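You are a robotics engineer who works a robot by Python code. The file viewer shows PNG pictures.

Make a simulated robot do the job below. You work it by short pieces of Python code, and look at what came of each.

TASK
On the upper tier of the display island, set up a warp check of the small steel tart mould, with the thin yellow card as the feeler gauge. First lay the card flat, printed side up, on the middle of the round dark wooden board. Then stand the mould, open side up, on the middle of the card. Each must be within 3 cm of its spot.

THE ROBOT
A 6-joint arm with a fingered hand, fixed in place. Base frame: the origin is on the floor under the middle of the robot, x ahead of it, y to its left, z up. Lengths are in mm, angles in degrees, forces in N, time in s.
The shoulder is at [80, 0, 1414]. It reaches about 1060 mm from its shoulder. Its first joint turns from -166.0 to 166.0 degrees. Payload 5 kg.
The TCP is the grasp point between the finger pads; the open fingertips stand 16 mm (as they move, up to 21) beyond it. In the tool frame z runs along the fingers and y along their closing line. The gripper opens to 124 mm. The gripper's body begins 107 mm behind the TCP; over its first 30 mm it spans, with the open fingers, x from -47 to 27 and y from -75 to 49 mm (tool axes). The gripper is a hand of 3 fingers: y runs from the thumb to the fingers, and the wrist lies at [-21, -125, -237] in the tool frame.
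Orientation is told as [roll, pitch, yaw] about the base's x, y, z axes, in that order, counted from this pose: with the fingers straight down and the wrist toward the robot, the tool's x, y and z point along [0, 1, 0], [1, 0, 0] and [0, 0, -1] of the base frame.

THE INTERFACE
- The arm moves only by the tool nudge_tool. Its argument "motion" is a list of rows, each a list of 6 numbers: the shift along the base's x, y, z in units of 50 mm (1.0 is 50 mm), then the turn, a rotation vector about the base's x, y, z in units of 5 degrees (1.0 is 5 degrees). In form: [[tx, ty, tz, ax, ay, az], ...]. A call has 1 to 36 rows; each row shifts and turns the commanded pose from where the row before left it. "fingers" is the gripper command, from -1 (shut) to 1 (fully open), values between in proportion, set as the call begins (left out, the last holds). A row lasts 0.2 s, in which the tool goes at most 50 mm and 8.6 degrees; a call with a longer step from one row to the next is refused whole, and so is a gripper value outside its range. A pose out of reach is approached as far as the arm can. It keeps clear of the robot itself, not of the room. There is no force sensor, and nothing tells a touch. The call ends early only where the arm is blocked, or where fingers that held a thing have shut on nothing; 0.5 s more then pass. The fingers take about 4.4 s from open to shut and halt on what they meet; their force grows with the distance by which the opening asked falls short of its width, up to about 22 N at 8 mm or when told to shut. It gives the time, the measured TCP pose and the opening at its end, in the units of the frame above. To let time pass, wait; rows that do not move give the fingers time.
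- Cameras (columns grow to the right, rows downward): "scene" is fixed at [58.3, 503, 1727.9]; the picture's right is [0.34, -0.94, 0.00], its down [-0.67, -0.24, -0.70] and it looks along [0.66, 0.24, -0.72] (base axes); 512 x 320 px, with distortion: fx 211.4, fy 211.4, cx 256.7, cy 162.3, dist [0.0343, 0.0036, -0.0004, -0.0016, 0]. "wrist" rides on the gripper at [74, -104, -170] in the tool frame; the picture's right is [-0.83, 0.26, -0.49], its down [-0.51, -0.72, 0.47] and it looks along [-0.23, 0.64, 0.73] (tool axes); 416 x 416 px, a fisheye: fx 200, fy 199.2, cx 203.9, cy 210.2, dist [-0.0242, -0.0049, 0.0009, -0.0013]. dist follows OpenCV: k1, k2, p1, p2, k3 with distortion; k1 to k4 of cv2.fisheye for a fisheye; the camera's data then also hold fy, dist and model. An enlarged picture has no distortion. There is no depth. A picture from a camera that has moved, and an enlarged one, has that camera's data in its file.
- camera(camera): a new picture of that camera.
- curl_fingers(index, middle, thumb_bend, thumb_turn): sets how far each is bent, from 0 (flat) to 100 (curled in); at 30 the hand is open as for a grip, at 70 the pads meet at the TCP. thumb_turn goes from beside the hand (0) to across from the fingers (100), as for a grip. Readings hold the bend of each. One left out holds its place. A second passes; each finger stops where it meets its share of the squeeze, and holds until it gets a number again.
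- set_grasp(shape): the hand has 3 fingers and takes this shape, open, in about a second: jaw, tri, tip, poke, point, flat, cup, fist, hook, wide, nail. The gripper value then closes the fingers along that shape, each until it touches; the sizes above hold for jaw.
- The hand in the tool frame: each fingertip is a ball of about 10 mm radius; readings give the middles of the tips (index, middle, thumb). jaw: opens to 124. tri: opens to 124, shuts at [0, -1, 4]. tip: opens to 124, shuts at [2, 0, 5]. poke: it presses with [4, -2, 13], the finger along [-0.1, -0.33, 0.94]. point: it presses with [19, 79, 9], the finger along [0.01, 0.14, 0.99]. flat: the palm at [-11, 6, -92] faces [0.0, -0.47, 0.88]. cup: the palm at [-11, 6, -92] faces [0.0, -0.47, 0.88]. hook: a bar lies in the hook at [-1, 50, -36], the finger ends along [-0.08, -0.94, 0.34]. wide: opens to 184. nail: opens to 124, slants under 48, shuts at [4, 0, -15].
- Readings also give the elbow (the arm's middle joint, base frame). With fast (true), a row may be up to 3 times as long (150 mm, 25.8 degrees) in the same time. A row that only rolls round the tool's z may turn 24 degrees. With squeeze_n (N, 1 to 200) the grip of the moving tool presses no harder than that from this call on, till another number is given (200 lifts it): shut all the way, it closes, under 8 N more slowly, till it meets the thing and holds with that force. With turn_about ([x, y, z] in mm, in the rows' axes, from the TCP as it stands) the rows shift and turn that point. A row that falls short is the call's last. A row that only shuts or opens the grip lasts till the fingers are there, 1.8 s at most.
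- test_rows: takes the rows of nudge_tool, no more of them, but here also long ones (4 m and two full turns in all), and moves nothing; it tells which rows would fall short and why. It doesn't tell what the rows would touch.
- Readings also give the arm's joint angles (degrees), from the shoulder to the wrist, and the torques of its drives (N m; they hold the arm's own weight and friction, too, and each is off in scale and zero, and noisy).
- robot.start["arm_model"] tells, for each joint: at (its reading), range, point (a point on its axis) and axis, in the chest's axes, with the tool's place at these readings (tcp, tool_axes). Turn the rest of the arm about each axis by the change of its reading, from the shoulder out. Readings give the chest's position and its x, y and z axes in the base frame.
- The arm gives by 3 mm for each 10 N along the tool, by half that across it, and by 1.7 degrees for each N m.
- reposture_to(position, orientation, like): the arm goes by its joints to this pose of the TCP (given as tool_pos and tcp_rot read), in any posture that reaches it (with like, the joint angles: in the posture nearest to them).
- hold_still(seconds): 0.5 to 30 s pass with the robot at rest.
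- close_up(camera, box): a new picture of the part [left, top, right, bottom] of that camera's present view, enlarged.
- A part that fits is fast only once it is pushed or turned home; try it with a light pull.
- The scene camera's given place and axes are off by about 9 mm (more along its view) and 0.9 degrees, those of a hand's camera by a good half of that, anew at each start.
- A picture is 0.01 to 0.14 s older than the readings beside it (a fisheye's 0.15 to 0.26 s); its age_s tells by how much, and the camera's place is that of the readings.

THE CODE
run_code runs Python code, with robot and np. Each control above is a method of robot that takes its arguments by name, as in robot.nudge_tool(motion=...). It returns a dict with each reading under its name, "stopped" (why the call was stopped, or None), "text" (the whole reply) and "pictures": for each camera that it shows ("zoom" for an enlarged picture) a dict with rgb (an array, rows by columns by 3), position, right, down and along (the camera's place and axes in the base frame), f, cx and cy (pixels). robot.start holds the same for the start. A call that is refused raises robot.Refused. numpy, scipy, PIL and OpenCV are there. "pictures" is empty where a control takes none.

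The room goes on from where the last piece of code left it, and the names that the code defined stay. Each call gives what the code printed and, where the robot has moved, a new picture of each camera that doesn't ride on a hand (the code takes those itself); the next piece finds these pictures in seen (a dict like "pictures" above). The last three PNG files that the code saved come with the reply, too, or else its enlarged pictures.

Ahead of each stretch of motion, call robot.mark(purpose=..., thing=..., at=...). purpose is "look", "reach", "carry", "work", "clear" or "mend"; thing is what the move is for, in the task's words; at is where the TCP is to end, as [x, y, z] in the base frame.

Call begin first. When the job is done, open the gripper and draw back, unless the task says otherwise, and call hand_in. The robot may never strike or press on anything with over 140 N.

Request:
begin()

```text
The code runs in /workdir/runs/start0.
t: 0.0
tool_pos: [781.3, -45.6, 1132.7]
tcp_rot: [0.0, 0.0, 0.0]
opening: 123.7
shape: jaw
bend: [30.0, 30.0, 30.0, 97.0]
fingertips: [[9.6, 71.4, 4.0], [-15.5, 72.0, 5.2], [0.2, -71.6, 2.1]]
joint angles: [6.7, 41.0, 0.0, 96.3, 4.1, -100.5, -4.6]
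joint torques: [-3.1, 26.15, 1.02, 7.3, -0.1, 1.63, -0.45]
elbow: [378.5, -35.9, 1123.6]
chest position: [0.3, 0.3, 1413.6]
chest axes: [[1.0, 0.0, 0.0], [0.0, 1.0, 0.0], [0.0, 0.0, 1.0]]
at 0 s; pictures: scene
```

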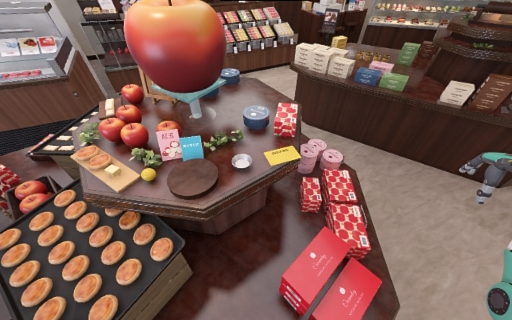

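```python
print(robot.start.keys())
print(robot.start['arm_model'])
from PIL import Image
p=robot.start['pictures']['scene']
print({k:v for k,v in p.items() if k!='rgb'})
Image.fromarray(p['rgb']).resize((1536,960),Image.LANCZOS).save('s0.png')
z=robot.close_up(camera='scene',box=[150,110,320,216])
zp=z['pictures']['zoom'];print({k:v for k,v in zp.items() if k!='rgb'},zp['rgb'].shape)
Image.fromarray(zp['rgb']).save('z0.png')
w=robot.camera(camera='wrist')
wp=w['pictures']['wrist'];print({k:v for k,v in wp.items() if k!='rgb'})
Image.fromarray(wp['rgb']).resize((832,832),Image.LANCZOS).save('w0.png')
```

```text
dict_keys(['stopped', 'text', 't', 'tool_pos', 'tcp_rot', 'opening', 'shape', 'bend', 'fingertips', 'joint angles', 'joint torques', 'elbow', 'chest position', 'chest axes', 'pictures', 'arm_model'])
{'at': [6.73, 40.98, 0.0, 96.32, 4.12, -100.46, -4.64], 'range': [[-164.0, 164.0], [-66.0, 124.0], [0.0, 0.0], [2.0, 147.0], [-164.0, 164.0], [-115.0, 55.0], [-172.0, 172.0]], 'point': [[79.9, 0.0, 106.9], [79.9, 0.0, 0.2], [161.0, -9.6, -93.8], [379.9, -35.4, -287.1], [488.2, -48.2, -227.4], [656.7, -68.1, -43.5], [698.8, -68.1, -99.4]], 'axis': [[0.0, 0.0, -1.0], [-0.1172, -0.9931, 0.0], [0.0, 0.0, 0.0], [-0.1172, -0.9931, 0.0], [0.6734, -0.0795, 0.735], [-0.0645, -0.9967, -0.0487], [0.6019, 0.0, -0.7986]], 'slides': [False, False, False, False, False, False, False], 'tcp': [781.5, -46.7, -281.0], 'tool_axes': [[0.0, 1.0, 0.0], [1.0, 0.0, 0.0001], [0.0001, 0.0, -1.0]]}
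{'position': array([  58.3,  503. , 1727.9]), 'right': array([ 0.3406, -0.9402,  0.    ]), 'down': array([-0.6728, -0.2437, -0.6985]), 'along': array([ 0.6568,  0.2379, -0.7156]), 'f': 211.4, 'cx': 256.7, 'cy': 162.3, 'fy': 211.4, 'dist': array([ 0.0343,  0.0036, -0.0004, -0.0016,  0.    ]), 'model': 'radial', 'age_s': 0.044}
{'position': array([  58.3,  503. , 1727.9]), 'right': array([ 0.3406, -0.9402,  0.    ]), 'down': array([-0.6728, -0.2437, -0.6985]), 'along': array([ 0.6568,  0.2379, -0.7156]), 'f': 640.3, 'cx': 319.9, 'cy': 157.7, 'age_s': 0.044} (320, 512, 3)
{'position': array([ 679.2,   27.5, 1302. ]), 'right': array([ 0.2616, -0.8304,  0.4918]), 'down': array([-0.7213, -0.5068, -0.4721]), 'along': array([ 0.6414, -0.2313, -0.7316]), 'f': 200.0, 'cx': 203.9, 'cy': 210.2, 'fy': 199.2, 'dist': array([-0.0242, -0.0049,  0.0009, -0.0013]), 'model': 'fisheye', 'age_s': 0.178}
at 0 s; pictures: s0.png, z0.png, w0.png
```

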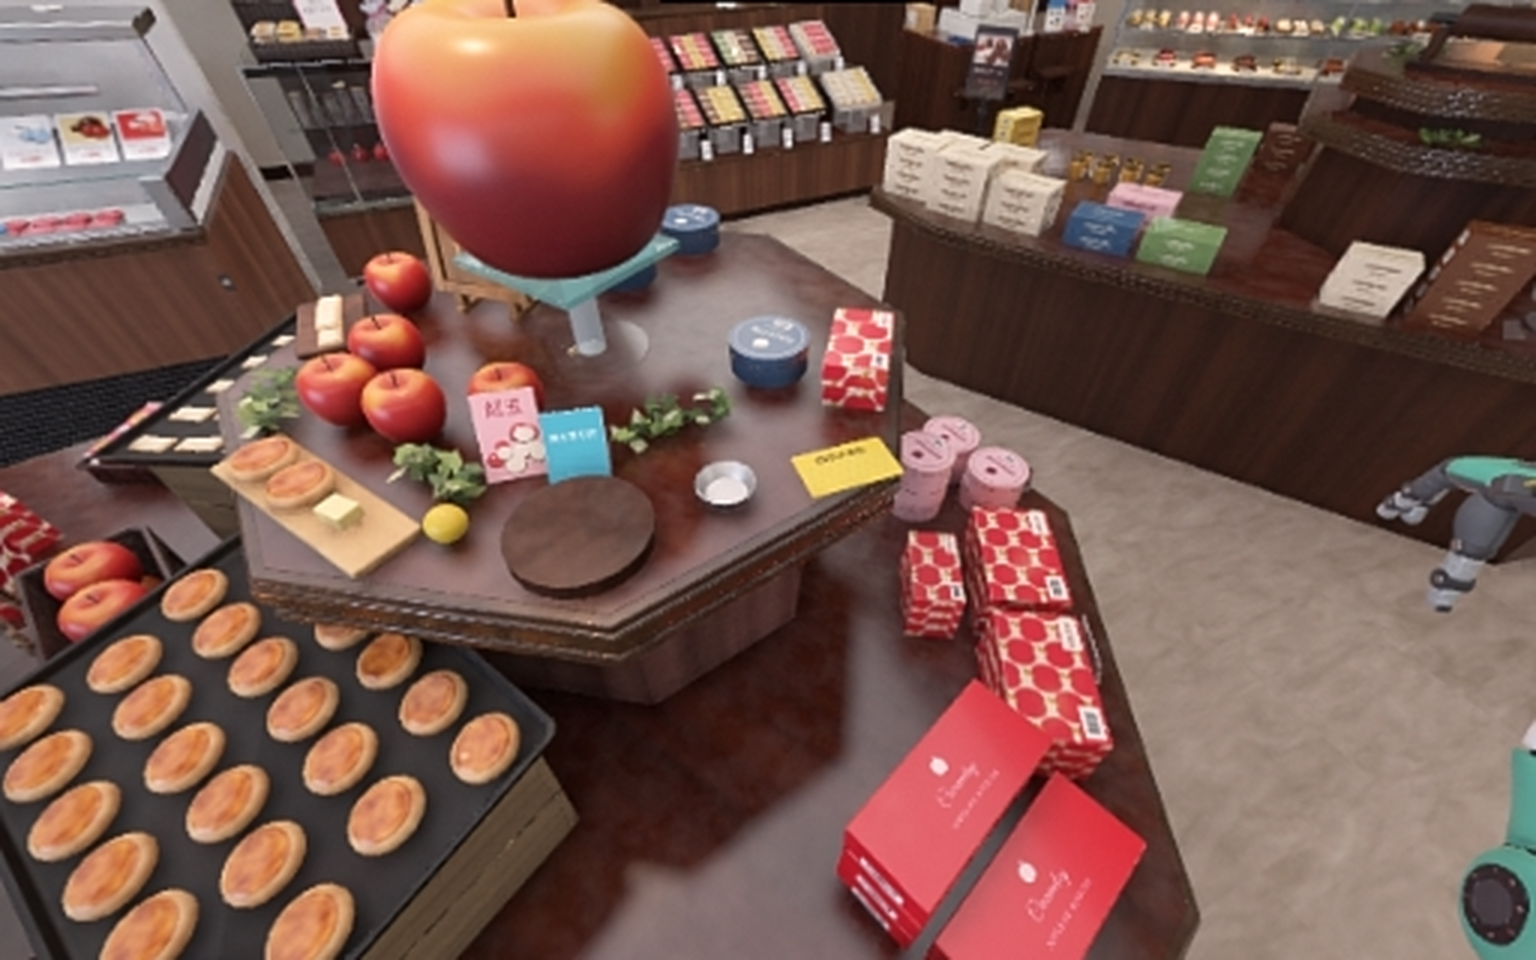

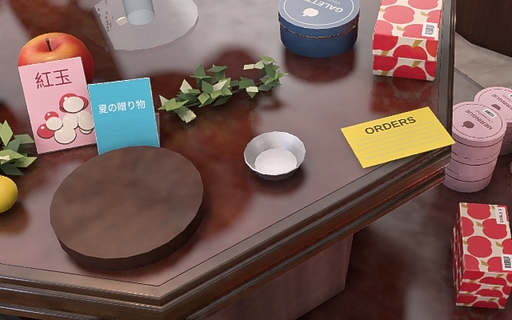

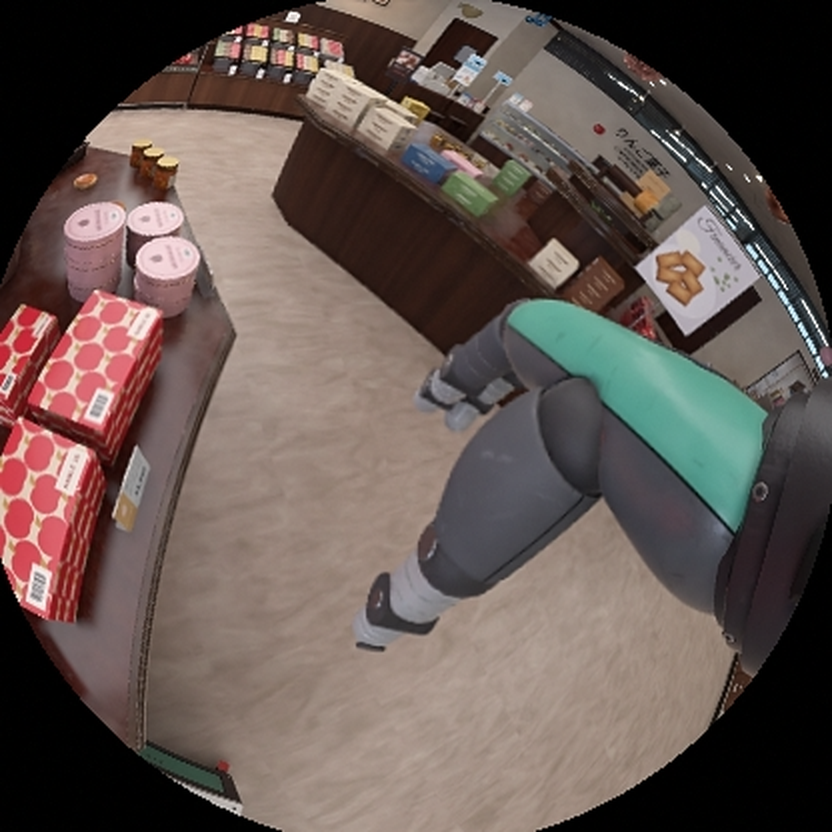

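```python
import cv2
def zoom(cam,box,name,scale=2):
    z=robot.close_up(camera=cam,box=box)
    zp=z['pictures']['zoom']
    im=Image.fromarray(zp['rgb']); im=im.resize((im.width*scale,im.height*scale),Image.LANCZOS); im.save(name)
    print(name,zp['rgb'].shape,{k:v for k,v in zp.items() if k!='rgb'})
    return zp
zc=zoom('scene',[250,132,320,176],'zc.png')
zm=zoom('scene',[208,140,278,184],'zm.png')
zb=zoom('scene',[153,153,238,206],'zb.png')
S0=p;W0=wp
```

```text
zc.png (320, 512, 3) {'position': array([  58.3,  503. , 1727.9]), 'right': array([ 0.3406, -0.9402,  0.    ]), 'down': array([-0.6728, -0.2437, -0.6985]), 'along': array([ 0.6568,  0.2379, -0.7156]), 'f': 1536.8, 'cx': 50.4, 'cy': 220.1, 'age_s': 0.044}
zm.png (320, 512, 3) {'position': array([  58.3,  503. , 1727.9]), 'right': array([ 0.3406, -0.9402,  0.    ]), 'down': array([-0.6728, -0.2437, -0.6985]), 'along': array([ 0.6568,  0.2379, -0.7156]), 'f': 1539.6, 'cx': 354.9, 'cy': 162.2, 'age_s': 0.044}
zb.png (320, 512, 3) {'position': array([  58.3,  503. , 1727.9]), 'right': array([ 0.3406, -0.9402,  0.    ]), 'down': array([-0.6728, -0.2437, -0.6985]), 'along': array([ 0.6568,  0.2379, -0.7156]), 'f': 1278.8, 'cx': 622.5, 'cy': 56.1, 'age_s': 0.044}
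at 0 s; pictures: zc.png, zm.png, zb.png
```

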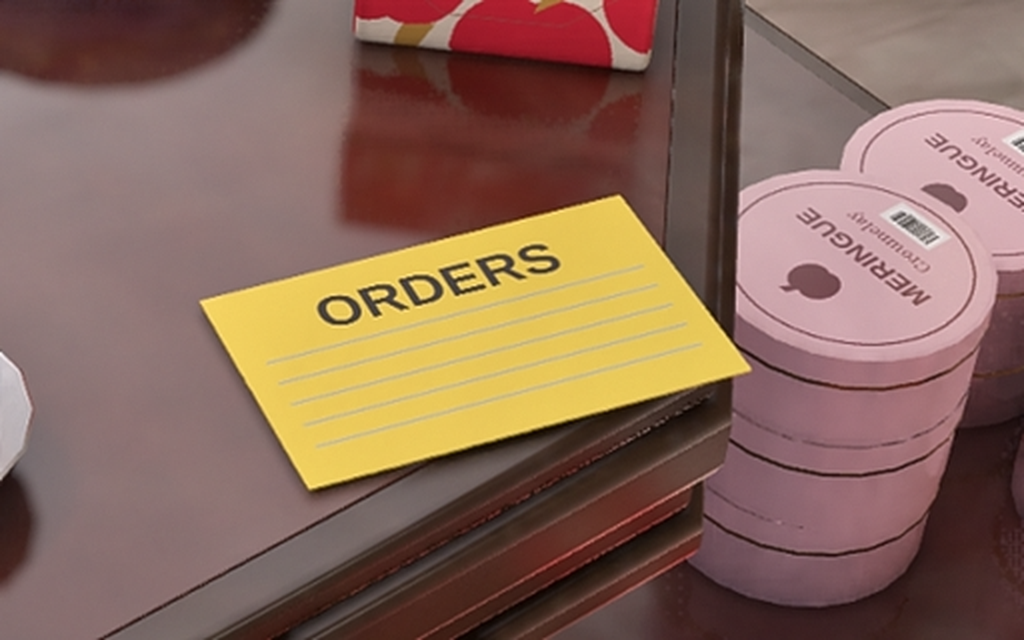

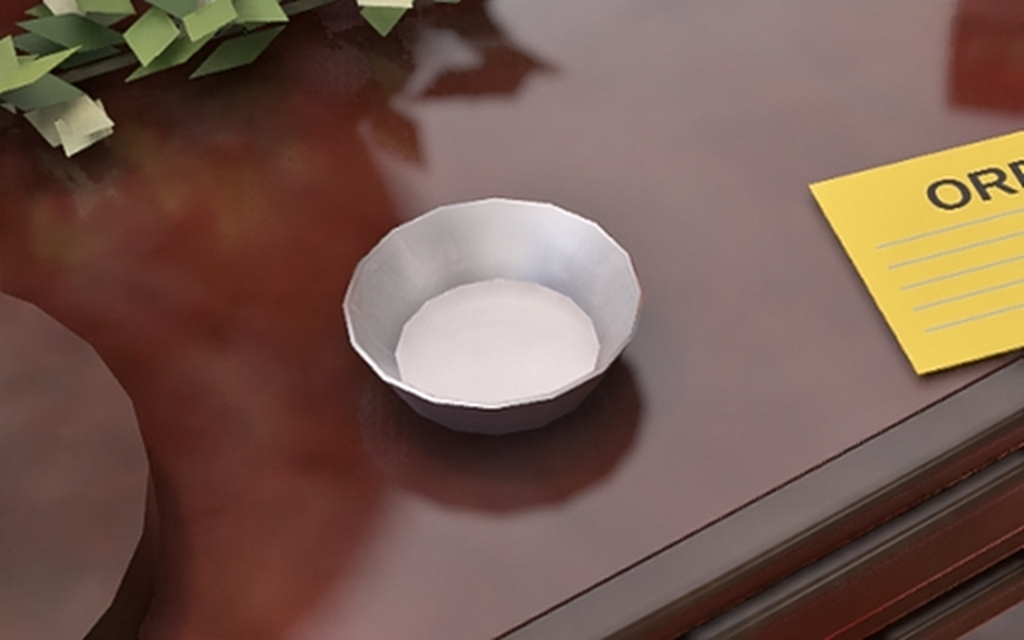

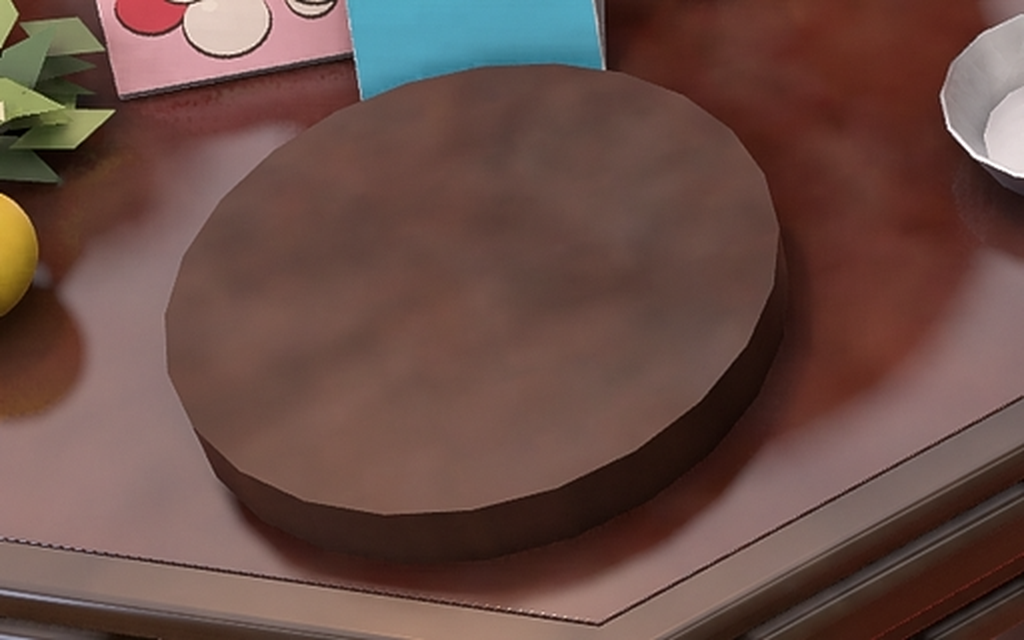

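```python
from scipy.spatial.transform import Rotation as Rot
np.set_printoptions(precision=1,suppress=True,linewidth=160)
def ray(P,u,v):
    fx=P['f'];fy=P.get('fy',fx)
    K=np.array([[fx,0,P['cx']],[0,fy,P['cy']],[0,0,1.]])
    pt=np.array([[[u,v]]],float)
    m=P.get('model')
    if m=='fisheye': x,y=cv2.fisheye.undistortPoints(pt,K,np.array(P['dist'],float))[0,0]
    elif m=='radial': x,y=cv2.undistortPoints(pt,K,np.array(P['dist'],float))[0,0]
    else: x,y=(u-P['cx'])/fx,(v-P['cy'])/fy
    d=x*np.array(P['right'])+y*np.array(P['down'])+np.array(P['along'])
    return np.array(P['position'],float),d/np.linalg.norm(d)
def hit(P,u,v,z,s=1):
    o,d=ray(P,(u+.5)/s-.5,(v+.5)/s-.5); return o+d*(z-o[2])/d[2]
def tri(*obs):
    A=np.zeros((3,3));b=np.zeros(3);R=[]
    for P,u,v,s in obs:
        o,d=ray(P,(u+.5)/s-.5,(v+.5)/s-.5);M=np.eye(3)-np.outer(d,d);A+=M;b+=M@o;R.append((o,M))
    X=np.linalg.solve(A,b)
    return X,np.array([np.linalg.norm(M@(X-o)) for o,M in R])
def proj(P,X,s=1):
    X=np.atleast_2d(X)-P['position']
    c=np.stack([X@P['right'],X@P['down'],X@P['along']],1)
    fx=P['f'];fy=P.get('fy',fx);m=P.get('model')
    if m=='fisheye':
        r=np.hypot(c[:,0],c[:,1]);th=np.arctan2(r,c[:,2]);k=P['dist']
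        td=th*(1+k[0]*th**2+k[1]*th**4+k[2]*th**6+k[3]*th**8)
        uv=np.stack([fx*td*c[:,0]/r+P['cx'],fy*td*c[:,1]/r+P['cy']],1)
    else:
        K=np.array([[fx,0,P['cx']],[0,fy,P['cy']],[0,0,1.]])
        uv=cv2.projectPoints(c,np.zeros(3),np.zeros(3),K,np.array(P['dist'],float) if m=='radial' else np.zeros(5))[0][:,0]
    return (uv+.5)*s-.5
cc=[(200,301),(619,194),(751,370),(310,488)]
for z in [1000,1050,1100,1150,1200]:
    C=np.array([hit(zc,u,v,z,2) for u,v in cc])
    print(z,C.round(0).tolist(),[round(np.linalg.norm(C[i]-C[(i+1)%4]),1) for i in range(4)])
    print('  mould',hit(zm,344,305,z+22,2),hit(zm,641,292,z+22,2),'board',hit(zb,165,320,z+22,2),hit(zb,780,235,z+22,2))
print(tri((S0,926,450,3),(W0,95,220,2)))
print(tri((S0,997,467,3),(W0,167,258,2)))
print(tri((S0,951,433,3),(W0,154,217,2)))
print(tri((S0,1055,588,3),(W0,99,406,2)))
print(tri((S0,1092,724,3),(W0,38,587,2)))
print(tri((S0,1067,513,3),(W0,237,333,2)))
```

```text
1000 [[802.0, 736.0, 1000.0], [906.0, 612.0, 1000.0], [833.0, 550.0, 1000.0], [729.0, 674.0, 1000.0]] [np.float64(161.8), np.float64(96.5), np.float64(161.6), np.float64(95.4)]
  mould [ 674.4  851.8 1022. ] [ 712.5  763.8 1022. ] board [ 477.3 1065.5 1022. ] [ 588.6  877.5 1022. ]
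1050 [[751.0, 720.0, 1050.0], [848.0, 605.0, 1050.0], [780.0, 546.0, 1050.0], [683.0, 662.0, 1050.0]] [np.float64(150.7), np.float64(89.9), np.float64(150.5), np.float64(88.8)]
  mould [ 630.8  827.1 1072. ] [ 666.2  745.4 1072. ] board [ 447.6 1025.7 1072. ] [ 551.  851. 1072.]
1100 [[699.0, 704.0, 1100.0], [790.0, 597.0, 1100.0], [726.0, 543.0, 1100.0], [637.0, 650.0, 1100.0]] [np.float64(139.6), np.float64(83.3), np.float64(139.4), np.float64(82.3)]
  mould [ 587.1  802.4 1122. ] [ 619.9  726.9 1122. ] board [ 418.   985.8 1122. ] [ 513.4  824.4 1122. ]
1150 [[648.0, 688.0, 1150.0], [731.0, 590.0, 1150.0], [673.0, 540.0, 1150.0], [591.0, 639.0, 1150.0]] [np.float64(128.4), np.float64(76.7), np.float64(128.3), np.float64(75.7)]
  mould [ 543.5  777.6 1172. ] [ 573.5  708.4 1172. ] board [ 388.3  946.  1172. ] [ 475.9  797.9 1172. ]
1200 [[597.0, 672.0, 1200.0], [673.0, 582.0, 1200.0], [620.0, 537.0, 1200.0], [545.0, 627.0, 1200.0]] [np.float64(117.3), np.float64(70.0), np.float64(117.2), np.float64(69.2)]
  mould [ 499.8  752.9 1222. ] [ 527.2  689.9 1222. ] board [ 358.6  906.1 1222. ] [ 438.3  771.4 1222. ]
(array([1063.2,  533.7,  872.4]), array([9.7, 9.7]))
(array([1122.1,  388. ,  819.1]), array([9.6, 9.6]))
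(array([1188.7,  493.7,  827.6]), array([10., 10.]))
(array([834.2, 267.5, 828.9]), array([8.9, 8.9]))
(array([600.2, 208.7, 827.3]), array([6.5, 6.5]))
(array([1152.6,  218.5,  708.6]), array([9.3, 9.3]))
at 0 s; pictures: none, as the robot has not moved
```

```python
def topview(P,z,x0,x1,y0,y1,res=0.5,name=None,grid=50):
    # picture: right = +x, up = +y
    xs=np.arange(x0,x1,res);ys=np.arange(y1,y0,-res)
    X,Y=np.meshgrid(xs,ys);pts=np.stack([X.ravel(),Y.ravel(),np.full(X.size,z)],1).astype(float)
    uv=proj(P,pts).astype(np.float32)
    im=cv2.remap(P['rgb'],uv[:,0].reshape(X.shape),uv[:,1].reshape(X.shape),cv2.INTER_CUBIC)
    if grid:
        for x in range(int(np.ceil(x0/grid)*grid),int(x1),grid):
            c=int((x-x0)/res);cv2.line(im,(c,0),(c,im.shape[0]),(0,255,0),1);cv2.putText(im,str(x),(c+2,12),0,.4,(255,255,255))
        for y in range(int(np.ceil(y0/grid)*grid),int(y1),grid):
            r=int((y1-y)/res);cv2.line(im,(0,r),(im.shape[1],r),(0,255,0),1);cv2.putText(im,str(y),(2,r-2),0,.4,(255,255,255))
    if name: Image.fromarray(im).save(name)
    return im
Z0=zp
topview(Z0,1152,280,850,480,1020,0.55,'top.png')
zh=zoom('scene',[412,142,512,206],'zh.png')
zw=zoom('wrist',[160,130,380,350],'zw.png')
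```

```text
zh.png (320, 512, 3) {'position': array([  58.3,  503. , 1727.9]), 'right': array([ 0.3, -0.9,  0. ]), 'down': array([-0.7, -0.2, -0.7]), 'along': array([ 0.7,  0.2, -0.7]), 'f': 1075.6, 'cx': -753.1, 'cy': 101.2, 'age_s': 0.044}
zw.png (416, 416, 3) {'position': array([ 679.2,   27.5, 1302. ]), 'right': array([ 0.3, -0.8,  0.5]), 'down': array([-0.7, -0.5, -0.5]), 'along': array([ 0.6, -0.2, -0.7]), 'f': 149.2, 'cx': 95.9, 'cy': 95.9, 'age_s': 0.178}
at 0 s; pictures: top.png, zh.png, zw.png
```

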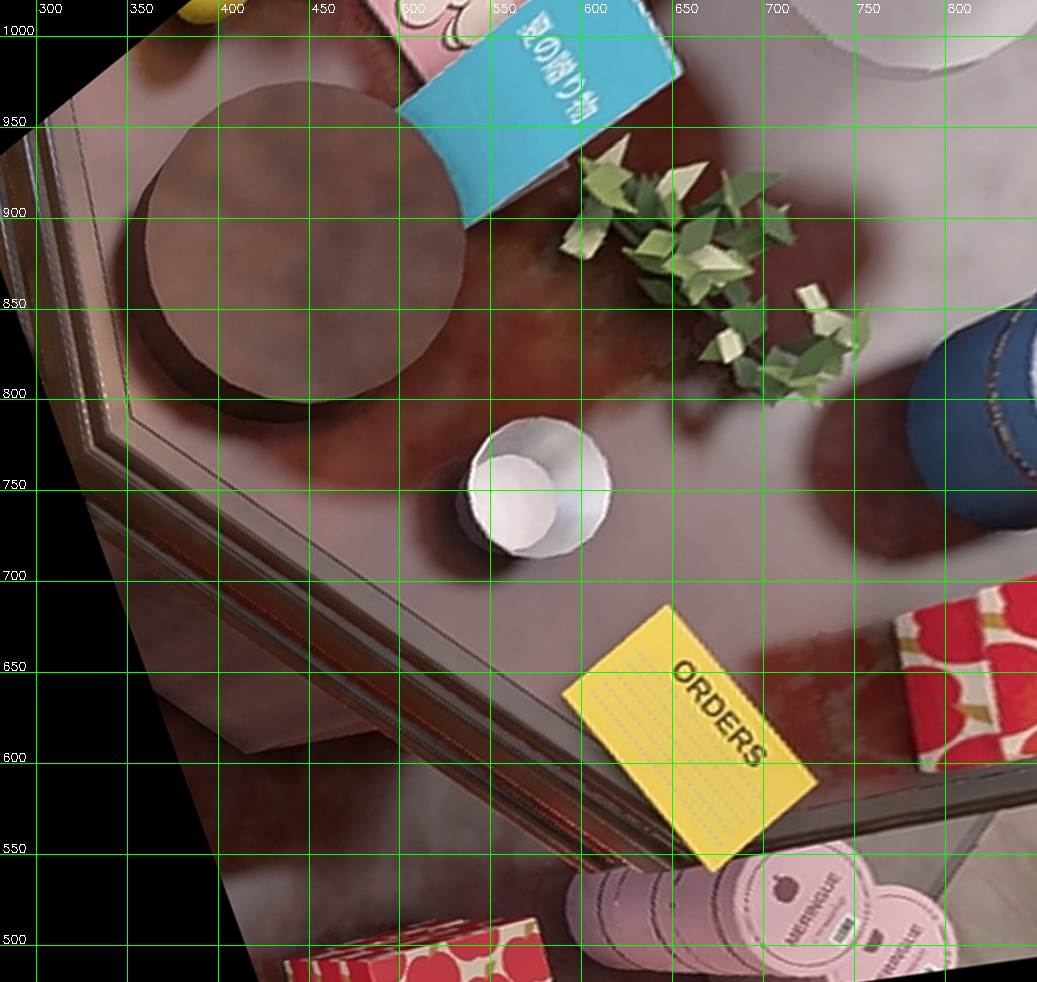

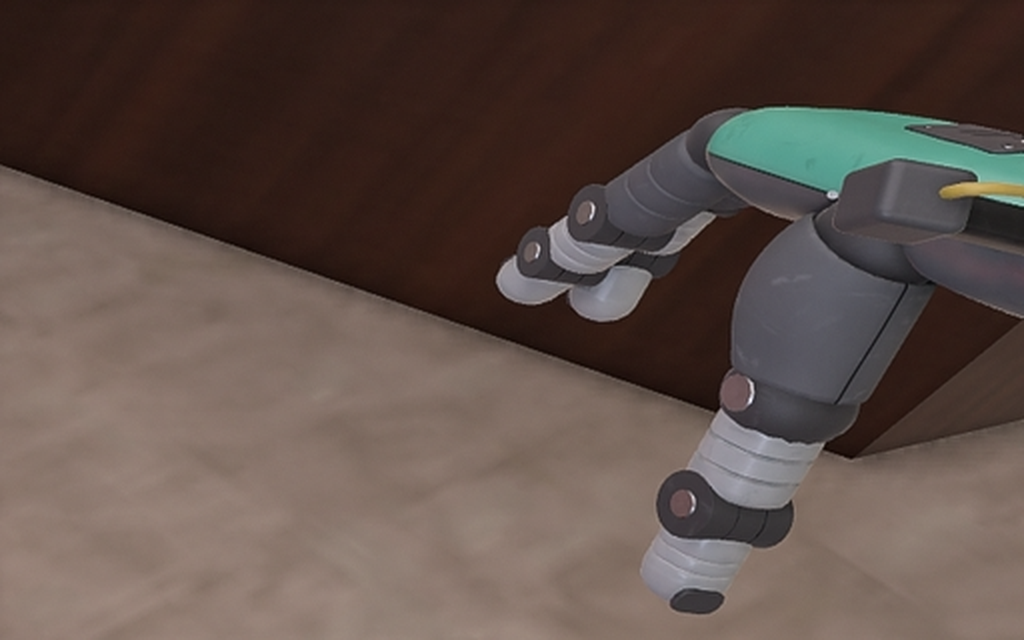

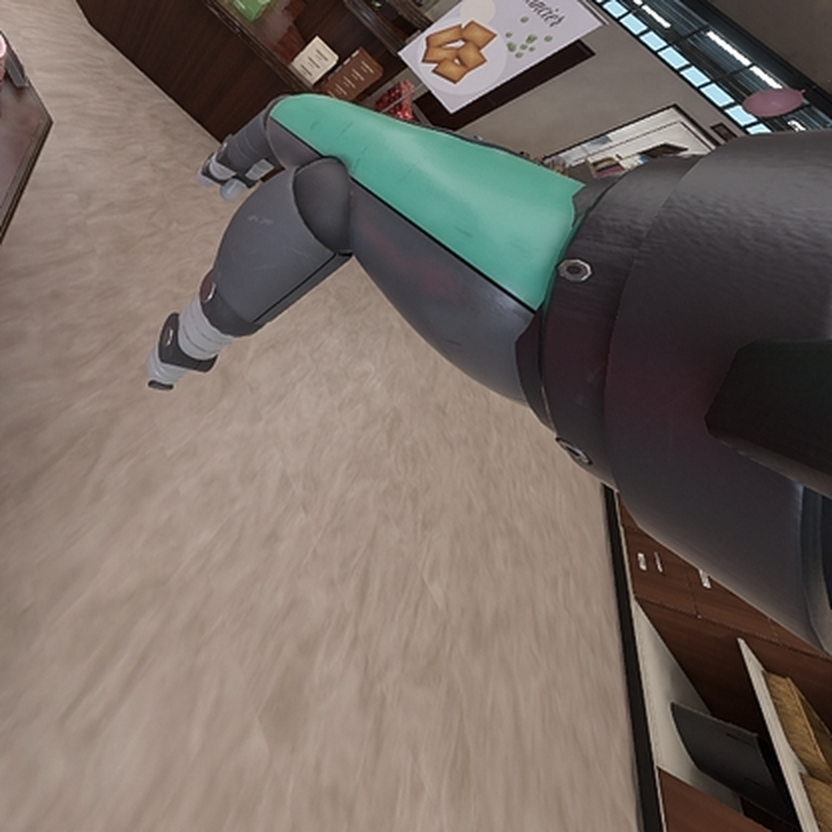

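```python
from scipy.optimize import least_squares
from scipy.spatial.transform import Slerp
AM=robot.start['arm_model'];CH=np.array([0,0,1413.7])
R0=np.array([[0,1,0],[1,0,0],[0,0,-1.]]).T
def RR(rot): return Rot.from_euler('xyz',rot,degrees=True).as_matrix()@R0
def rpy(R): return Rot.from_matrix(R@R0.T).as_euler('xyz',degrees=True)
def fk(q):
    R=np.eye(3);t=np.zeros(3);pts=[]
    for i in range(7):
        a=np.array(AM['axis'][i]);pt=np.array(AM['point'][i]);pts.append(R@pt+t+CH)
        if np.linalg.norm(a)<.5: continue
        Ri=Rot.from_rotvec(a/np.linalg.norm(a)*np.radians(q[i]-AM['at'][i])).as_matrix()
        t=R@(pt-Ri@pt)+t;R=R@Ri
    return R@np.array(AM['tcp'])+t+CH,R@np.array(AM['tool_axes']).T,pts
idx=[0,1,3,4,5,6]
def ik(pos,rot,q0=None):
    q0=np.array(AM['at'] if q0 is None else q0,float);Rt=RR(rot)
    def f(x):
        q=np.zeros(7);q[idx]=x;p_,R,_=fk(q)
        return np.r_[p_-pos,300*Rot.from_matrix(R@Rt.T).as_rotvec()]
    rg=np.array(AM['range'])[idx]
    s=least_squares(f,np.clip(q0[idx],rg[:,0]+.1,rg[:,1]-.1),bounds=(rg[:,0],rg[:,1]))
    q=np.zeros(7);q[idx]=s.x;return q,round(float(np.linalg.norm(s.fun)),1)
for pos,rot in [([610,400,1250],[0,-30,45]),([620,575,1105],[0,-55,45]),([620,545,1155],[0,-75,42]),([620,545,1155],[0,-85,42]),([620,545,1155],[0,-75,70]),([425,850,1205],[0,-62,65]),([415,830,1200],[0,-20,65]),([558,742,1168],[0,0,57]),([437,876,1190],[0,0,68]),([437,876,1190],[0,-10,68])]:
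    q,e=ik(np.array(pos),rot);print(pos,rot,q,e,'elbow',fk(q)[2][3],'wrist',fk(q)[2][5])
cur=dict(robot.start)
def show(r):
    for k in ['stopped','t','tool_pos','tcp_rot','opening','bend','fingertips','joint angles','joint torques']: print(k,r.get(k))
    print('tips base',tips(r).round(1).tolist())
def tips(r): return np.array(r['tool_pos'])+np.array(r['fingertips'])@RR(r['tcp_rot']).T
cmd=[np.array(cur['tool_pos'],float),RR(cur['tcp_rot'])]
def rows_from(poses):
    p0,Ra=cmd;rows=[]
    for p1,Rb in poses:
        rows.append(np.r_[(p1-p0)/50,Rot.from_matrix(Rb@Ra.T).as_rotvec(degrees=True)/5].tolist());p0,Ra=p1,Rb
    return rows
def path(wps,v=40,w=7,ease=True,n=None):
    # smooth path through the waypoints [(pos,rot)...]; v mm and w degrees a row at most
    from scipy.interpolate import PchipInterpolator
    P=[cmd[0]]+[np.array(a,float) for a,b in wps];E=[rpy(cmd[1])]+[np.array(b,float) for a,b in wps]
    d=[max(np.linalg.norm(P[i+1]-P[i])/v,np.degrees(Rot.from_matrix(RR(E[i+1])@RR(E[i]).T).magnitude())/w,1e-3) for i in range(len(wps))]
    s=np.r_[0,np.cumsum(d)];F=PchipInterpolator(s,np.c_[np.array(P),np.array(E)])
    if n is None: n=int(np.ceil(s[-1]*(1.3 if ease else 1)))
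    u=np.arange(1,n+1)/n
    if ease: u=.5*u+.5*(3*u**2-2*u**3)
    return [(x[:3],RR(x[3:])) for x in F(u*s[-1])]
def run(poses,**kw):
    global cur,cmd
    r=robot.nudge_tool(motion=rows_from(poses),**kw);cur=r
    cmd=[poses[-1][0].copy(),poses[-1][1].copy()]
    if r['stopped']: print(r['text']);cmd=[np.array(r['tool_pos'],float),RR(r['tcp_rot'])]
    show(r);return r
ps=path([([600,420,1240],[0,-30,42])]);print(len(ps));print(robot.test_rows(motion=rows_from(ps))['text'])
```

```text
[610, 400, 1250] [0, -30, 45] [-30.3  31.2   0.  122.9  13.6 -87.8  -6.4] 0.0 elbow [ 295.   125.5 1079.6] wrist [ 464.7  224.5 1393.3]
[620, 575, 1105] [0, -55, 45] [-45.4  18.3   0.   94.6  -1.  -20.9   0.9] 0.0 elbow [ 197.9  119.5 1032.3] wrist [ 446.9  371.7 1139. ]
[620, 545, 1155] [0, -75, 42] [-44.5  14.5   0.   93.2  28.3   4.9 -29.2] 0.0 elbow [ 181.2   99.7 1022. ] wrist [ 439.8  354.  1095.9]
[620, 545, 1155] [0, -85, 42] [-44.5  15.6   0.   84.7   5.6  21.9  -6.5] 0.0 elbow [ 186.8  104.9 1024.9] wrist [ 450.4  363.5 1051.4]
[620, 545, 1155] [0, -75, 70] [-31.8  21.3   0.   83.3 107.3 -36.9 -94.9] 0.0 elbow [ 239.4   98.9 1041.6] wrist [ 550.6  291.8 1095.9]
[425, 850, 1205] [0, -62, 65] [-67.2  38.6   0.   72.  -10.8 -11.7  10.2] 0.0 elbow [ 192.1  267.2 1114.3] wrist [ 331.   597.8 1206.3]
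[415, 830, 1200] [0, -20, 65] [-67.1  55.8   0.   67.2  -1.9 -66.    1.9] 0.0 elbow [ 222.   336.8 1213.4] wrist [ 350.5  641.1 1380.5]
[558, 742, 1168] [0, 0, 57] [-55.6  69.3   0.   42.8   0.9 -75.1  -1.3] 0.0 elbow [ 307.   331.9 1304. ] wrist [ 508.   625.7 1405.5]
[437, 876, 1190] [0, 0, 68] [-66.4  85.    0.   11.6   0.9 -56.4  -1.6] 27.2 elbow [ 247.1  381.9 1417.2] wrist [ 395.6  721.  1420.1]
[437, 876, 1190] [0, -10, 68] [-66.2  77.8   0.   24.2   1.6 -55.   -2.1] 0.0 elbow [ 246.8  378.8 1364.7] wrist [ 395.4  715.8 1402.2]
17
every row is in reach
fingertips at the last pose, as now bent (base frame): [[641.0, 468.0, 1272.0], [659.0, 451.0, 1271.0], [555.0, 378.0, 1202.0]]
at 0 s; pictures: scene
```

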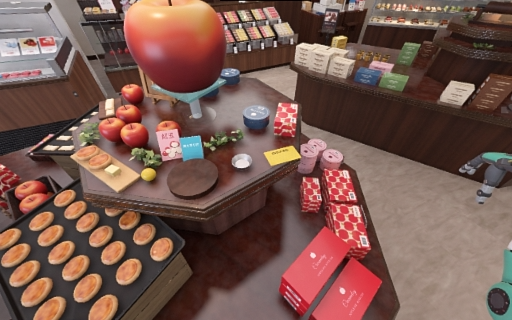

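```python
robot.mark(purpose='reach',thing='thin yellow card',at=[605,420,1210])
r=run(path([([605,420,1210],[0,-30,42])]))
def snap(cam,name=None,s=2):
    P=robot.camera(camera=cam)['pictures'][cam]
    if name:
        im=Image.fromarray(P['rgb']);im.resize((im.width*s,im.height*s),Image.LANCZOS).save(name)
    return P
W1=snap('wrist','w1.png');S1=snap('scene','s1.png');r1=r
```

```text
stopped None
t 3.9
tool_pos [603.2, 420.5, 1209.0]
tcp_rot [-0.2, -30.1, 42.3]
opening 123.7
bend [30.0, 30.0, 30.0, 97.0]
fingertips [[9.6, 71.4, 4.0], [-15.5, 72.0, 5.2], [0.2, -71.6, 2.1]]
joint angles [-34.2, 26.5, 0.0, 121.9, 7.3, -81.6, -4.3]
joint torques [-2.57, 20.44, 0.94, 6.94, -0.1, 2.39, -0.45]
tips base [[643.9, 470.5, 1241.3], [661.6, 452.7, 1240.7], [558.0, 379.7, 1171.3]]
at 4 s; pictures: scene, w1.png, s1.png
```

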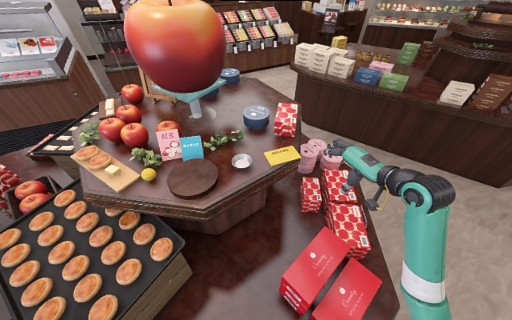

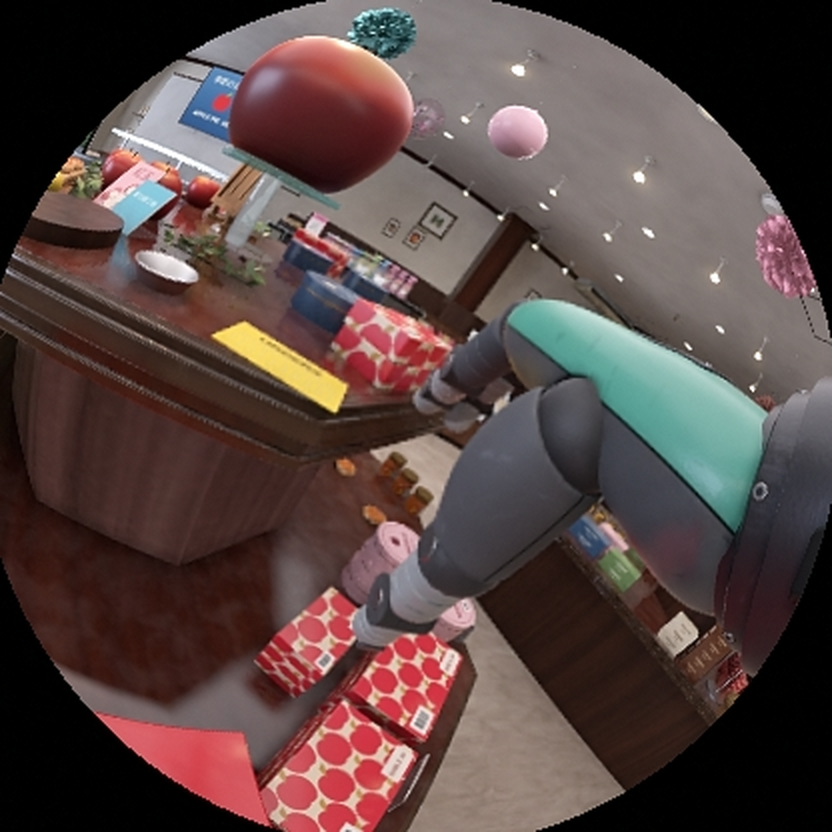

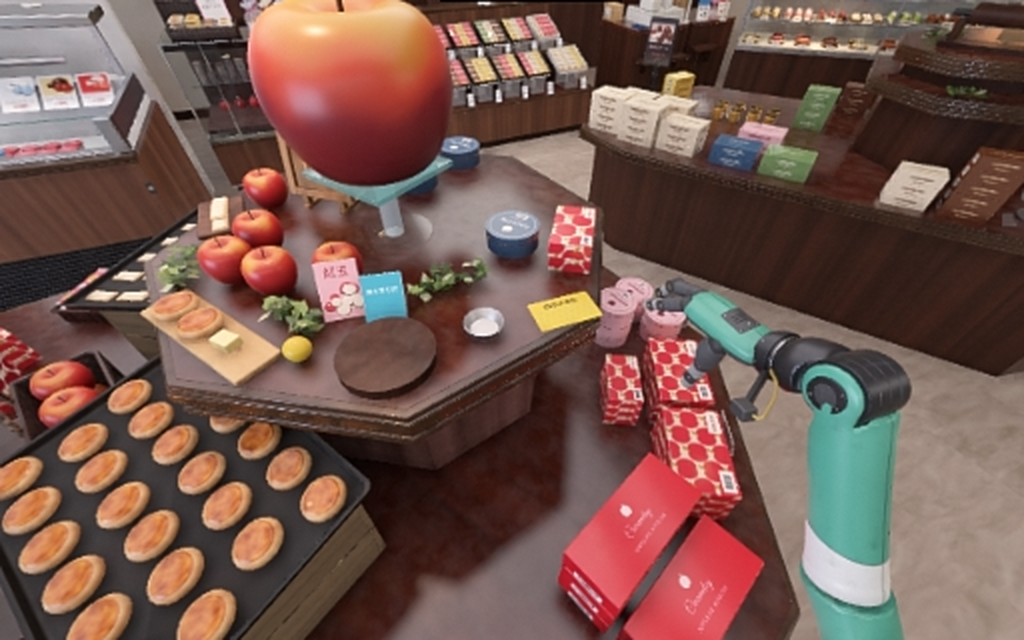

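```python
def zoom(cam,box,name,scale=2):
    zp=robot.close_up(camera=cam,box=[int(round(b)) for b in box])['pictures']['zoom']
    im=Image.fromarray(zp['rgb']); im=im.resize((im.width*scale,im.height*scale),Image.LANCZOS)
    if name: im.save(name)
    return zp
w1c=zoom('wrist',[98,148,188,238],'w1c.png')
w1b=zoom('wrist',[5,70,110,175],'w1b.png')
s1h=zoom('scene',[305,135,405,199],'s1h.png')
```

```text
at 4 s; pictures: w1c.png, w1b.png, s1h.png
```

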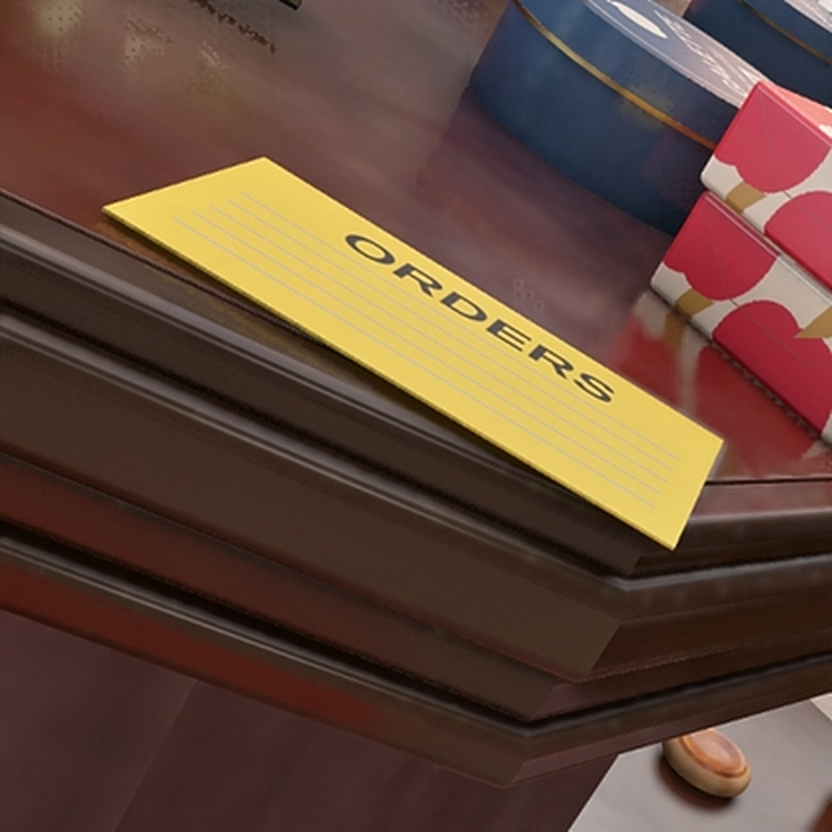

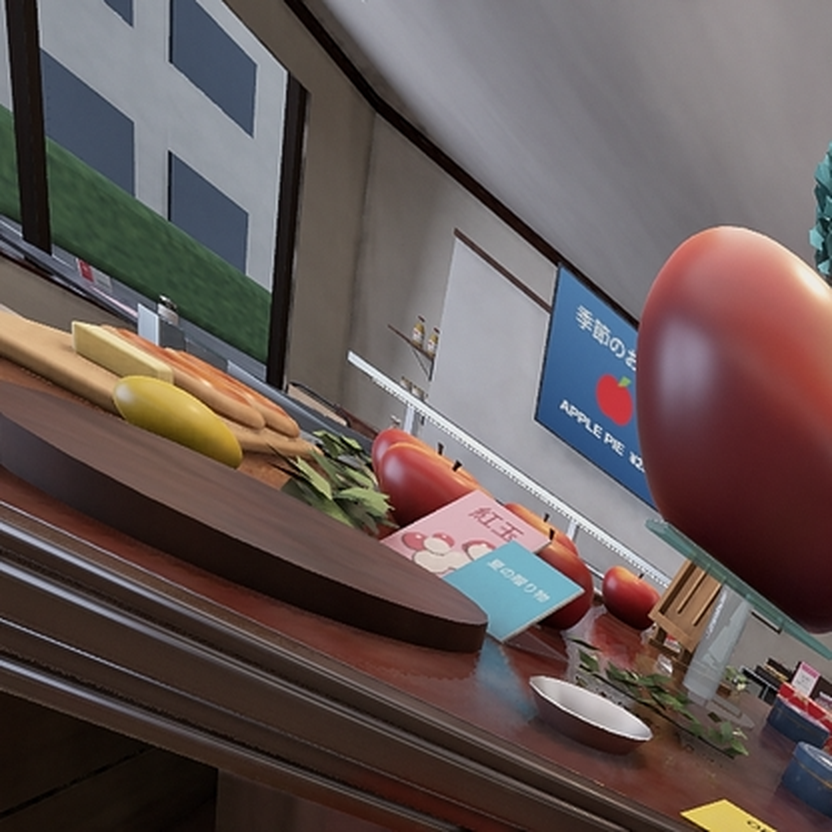

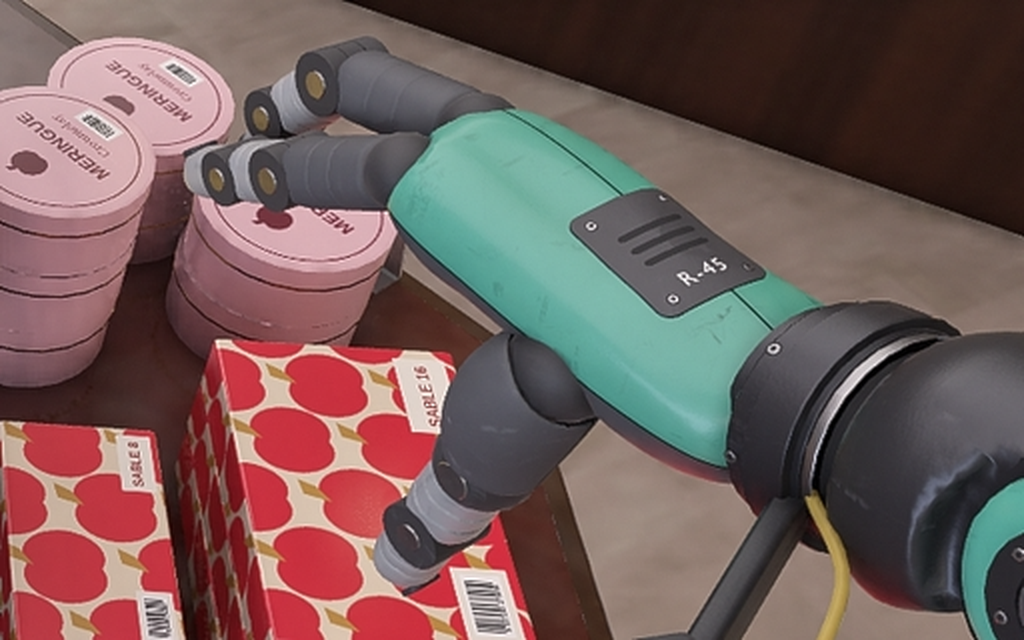

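```python
wc=[(266,157),(724,440),(675,547),(103,208)]
for a,b in zip(cc,wc): print(tri((zc,*a,2),(w1c,*b,2)))
w1t=zoom('wrist',[165,262,235,332],'w1t.png')
w1f=zoom('wrist',[195,155,265,225],'w1f.png')
w1r=zoom('wrist',[122,280,247,405],'w1r.png')
T=tips(r1)
def over(P,name,pts=(),balls=(),s=2,lines=()):
    im=np.array(Image.fromarray(P['rgb']).resize((P['rgb'].shape[1]*s,P['rgb'].shape[0]*s),Image.LANCZOS))
    for X in pts:
        u=proj(P,np.array(X,float),s)[0]
        if np.abs(u).max()<5000: cv2.drawMarker(im,tuple(int(round(a)) for a in u),(0,255,0),cv2.MARKER_CROSS,9,1)
    L=[np.array(l,float) for l in lines]
    for X in balls:
        d=X-P['position'];d/=np.linalg.norm(d);a=np.cross(d,[0,0,1]);a/=np.linalg.norm(a);b=np.cross(d,a)
        L.append(np.array([X+10*(a*np.cos(t)+b*np.sin(t)) for t in np.linspace(0,2*np.pi,40)]))
    for l in L:
        cv2.polylines(im,[np.clip(proj(P,l,s),-5000,5000).round().astype(np.int32)],False,(0,255,0),1,cv2.LINE_AA)
    if name: Image.fromarray(im).save(name)
    return im
over(w1t,'w1t.png',T,T);over(w1f,'w1f.png',T,T);
```

```text
(array([ 628. ,  679.4, 1176.6]), array([4.8, 4.8]))
(array([ 703.5,  584. , 1179.3]), array([4.5, 4.5]))
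(array([ 648.6,  536.5, 1179.2]), array([4.8, 4.8]))
(array([ 573.5,  632.7, 1175.7]), array([4.6, 4.6]))
at 4 s; pictures: w1r.png, w1t.png, w1f.png
```

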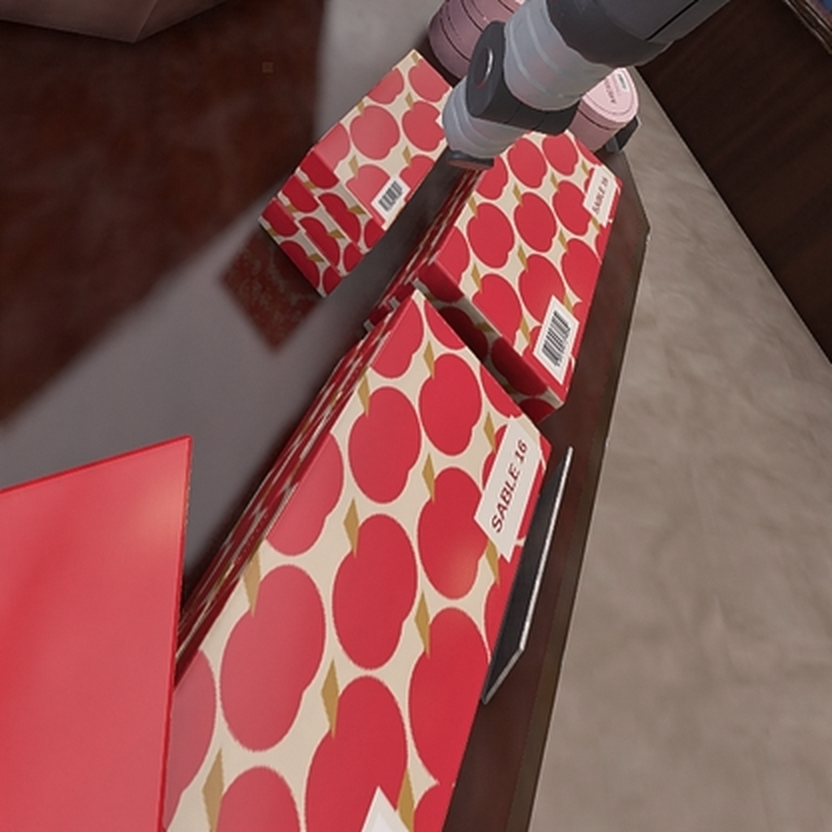

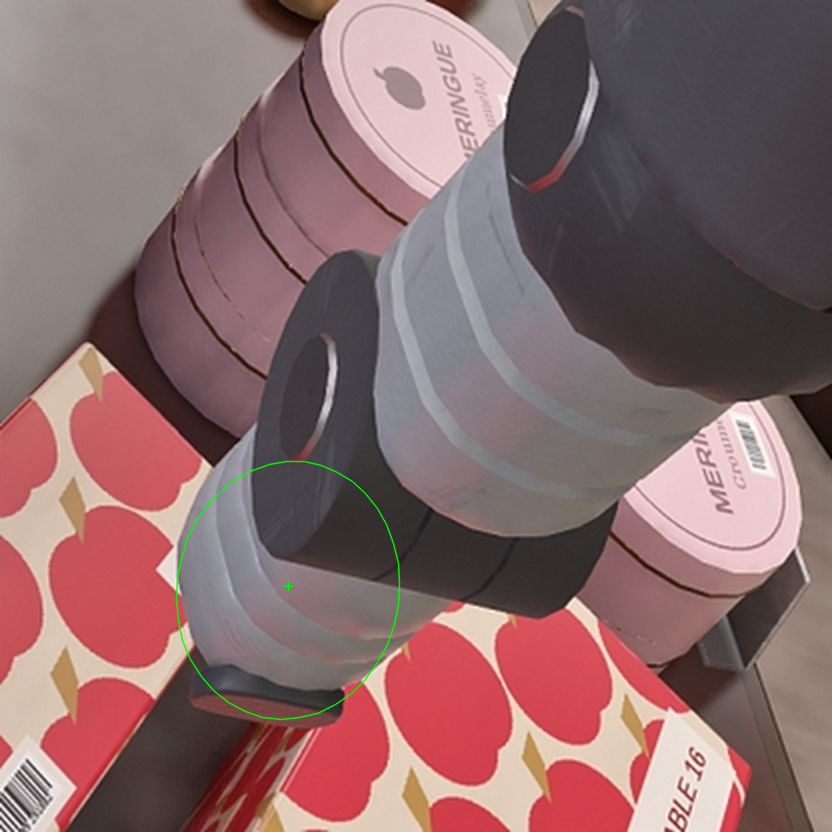

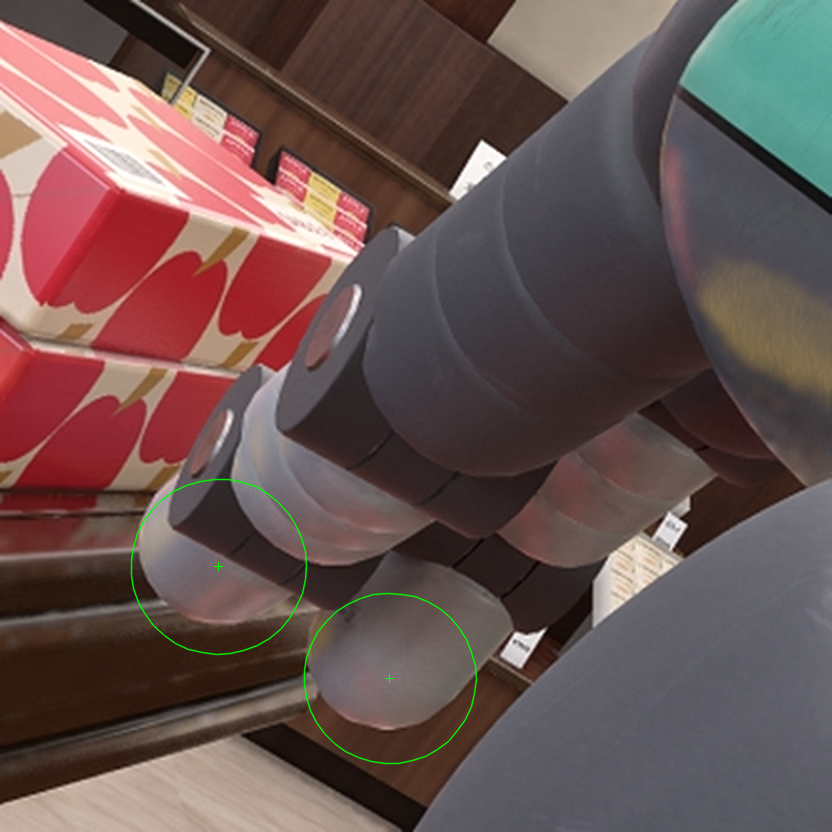

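```python
over(s1h,'s1h_o.png',T,T);T0=tips(robot.start);over(zh,'zh_o.png',T0,T0)
s1r=zoom('scene',[270,165,420,260],'s1r.png')
```

```text
at 4 s; pictures: s1h_o.png, zh_o.png, s1r.png
```

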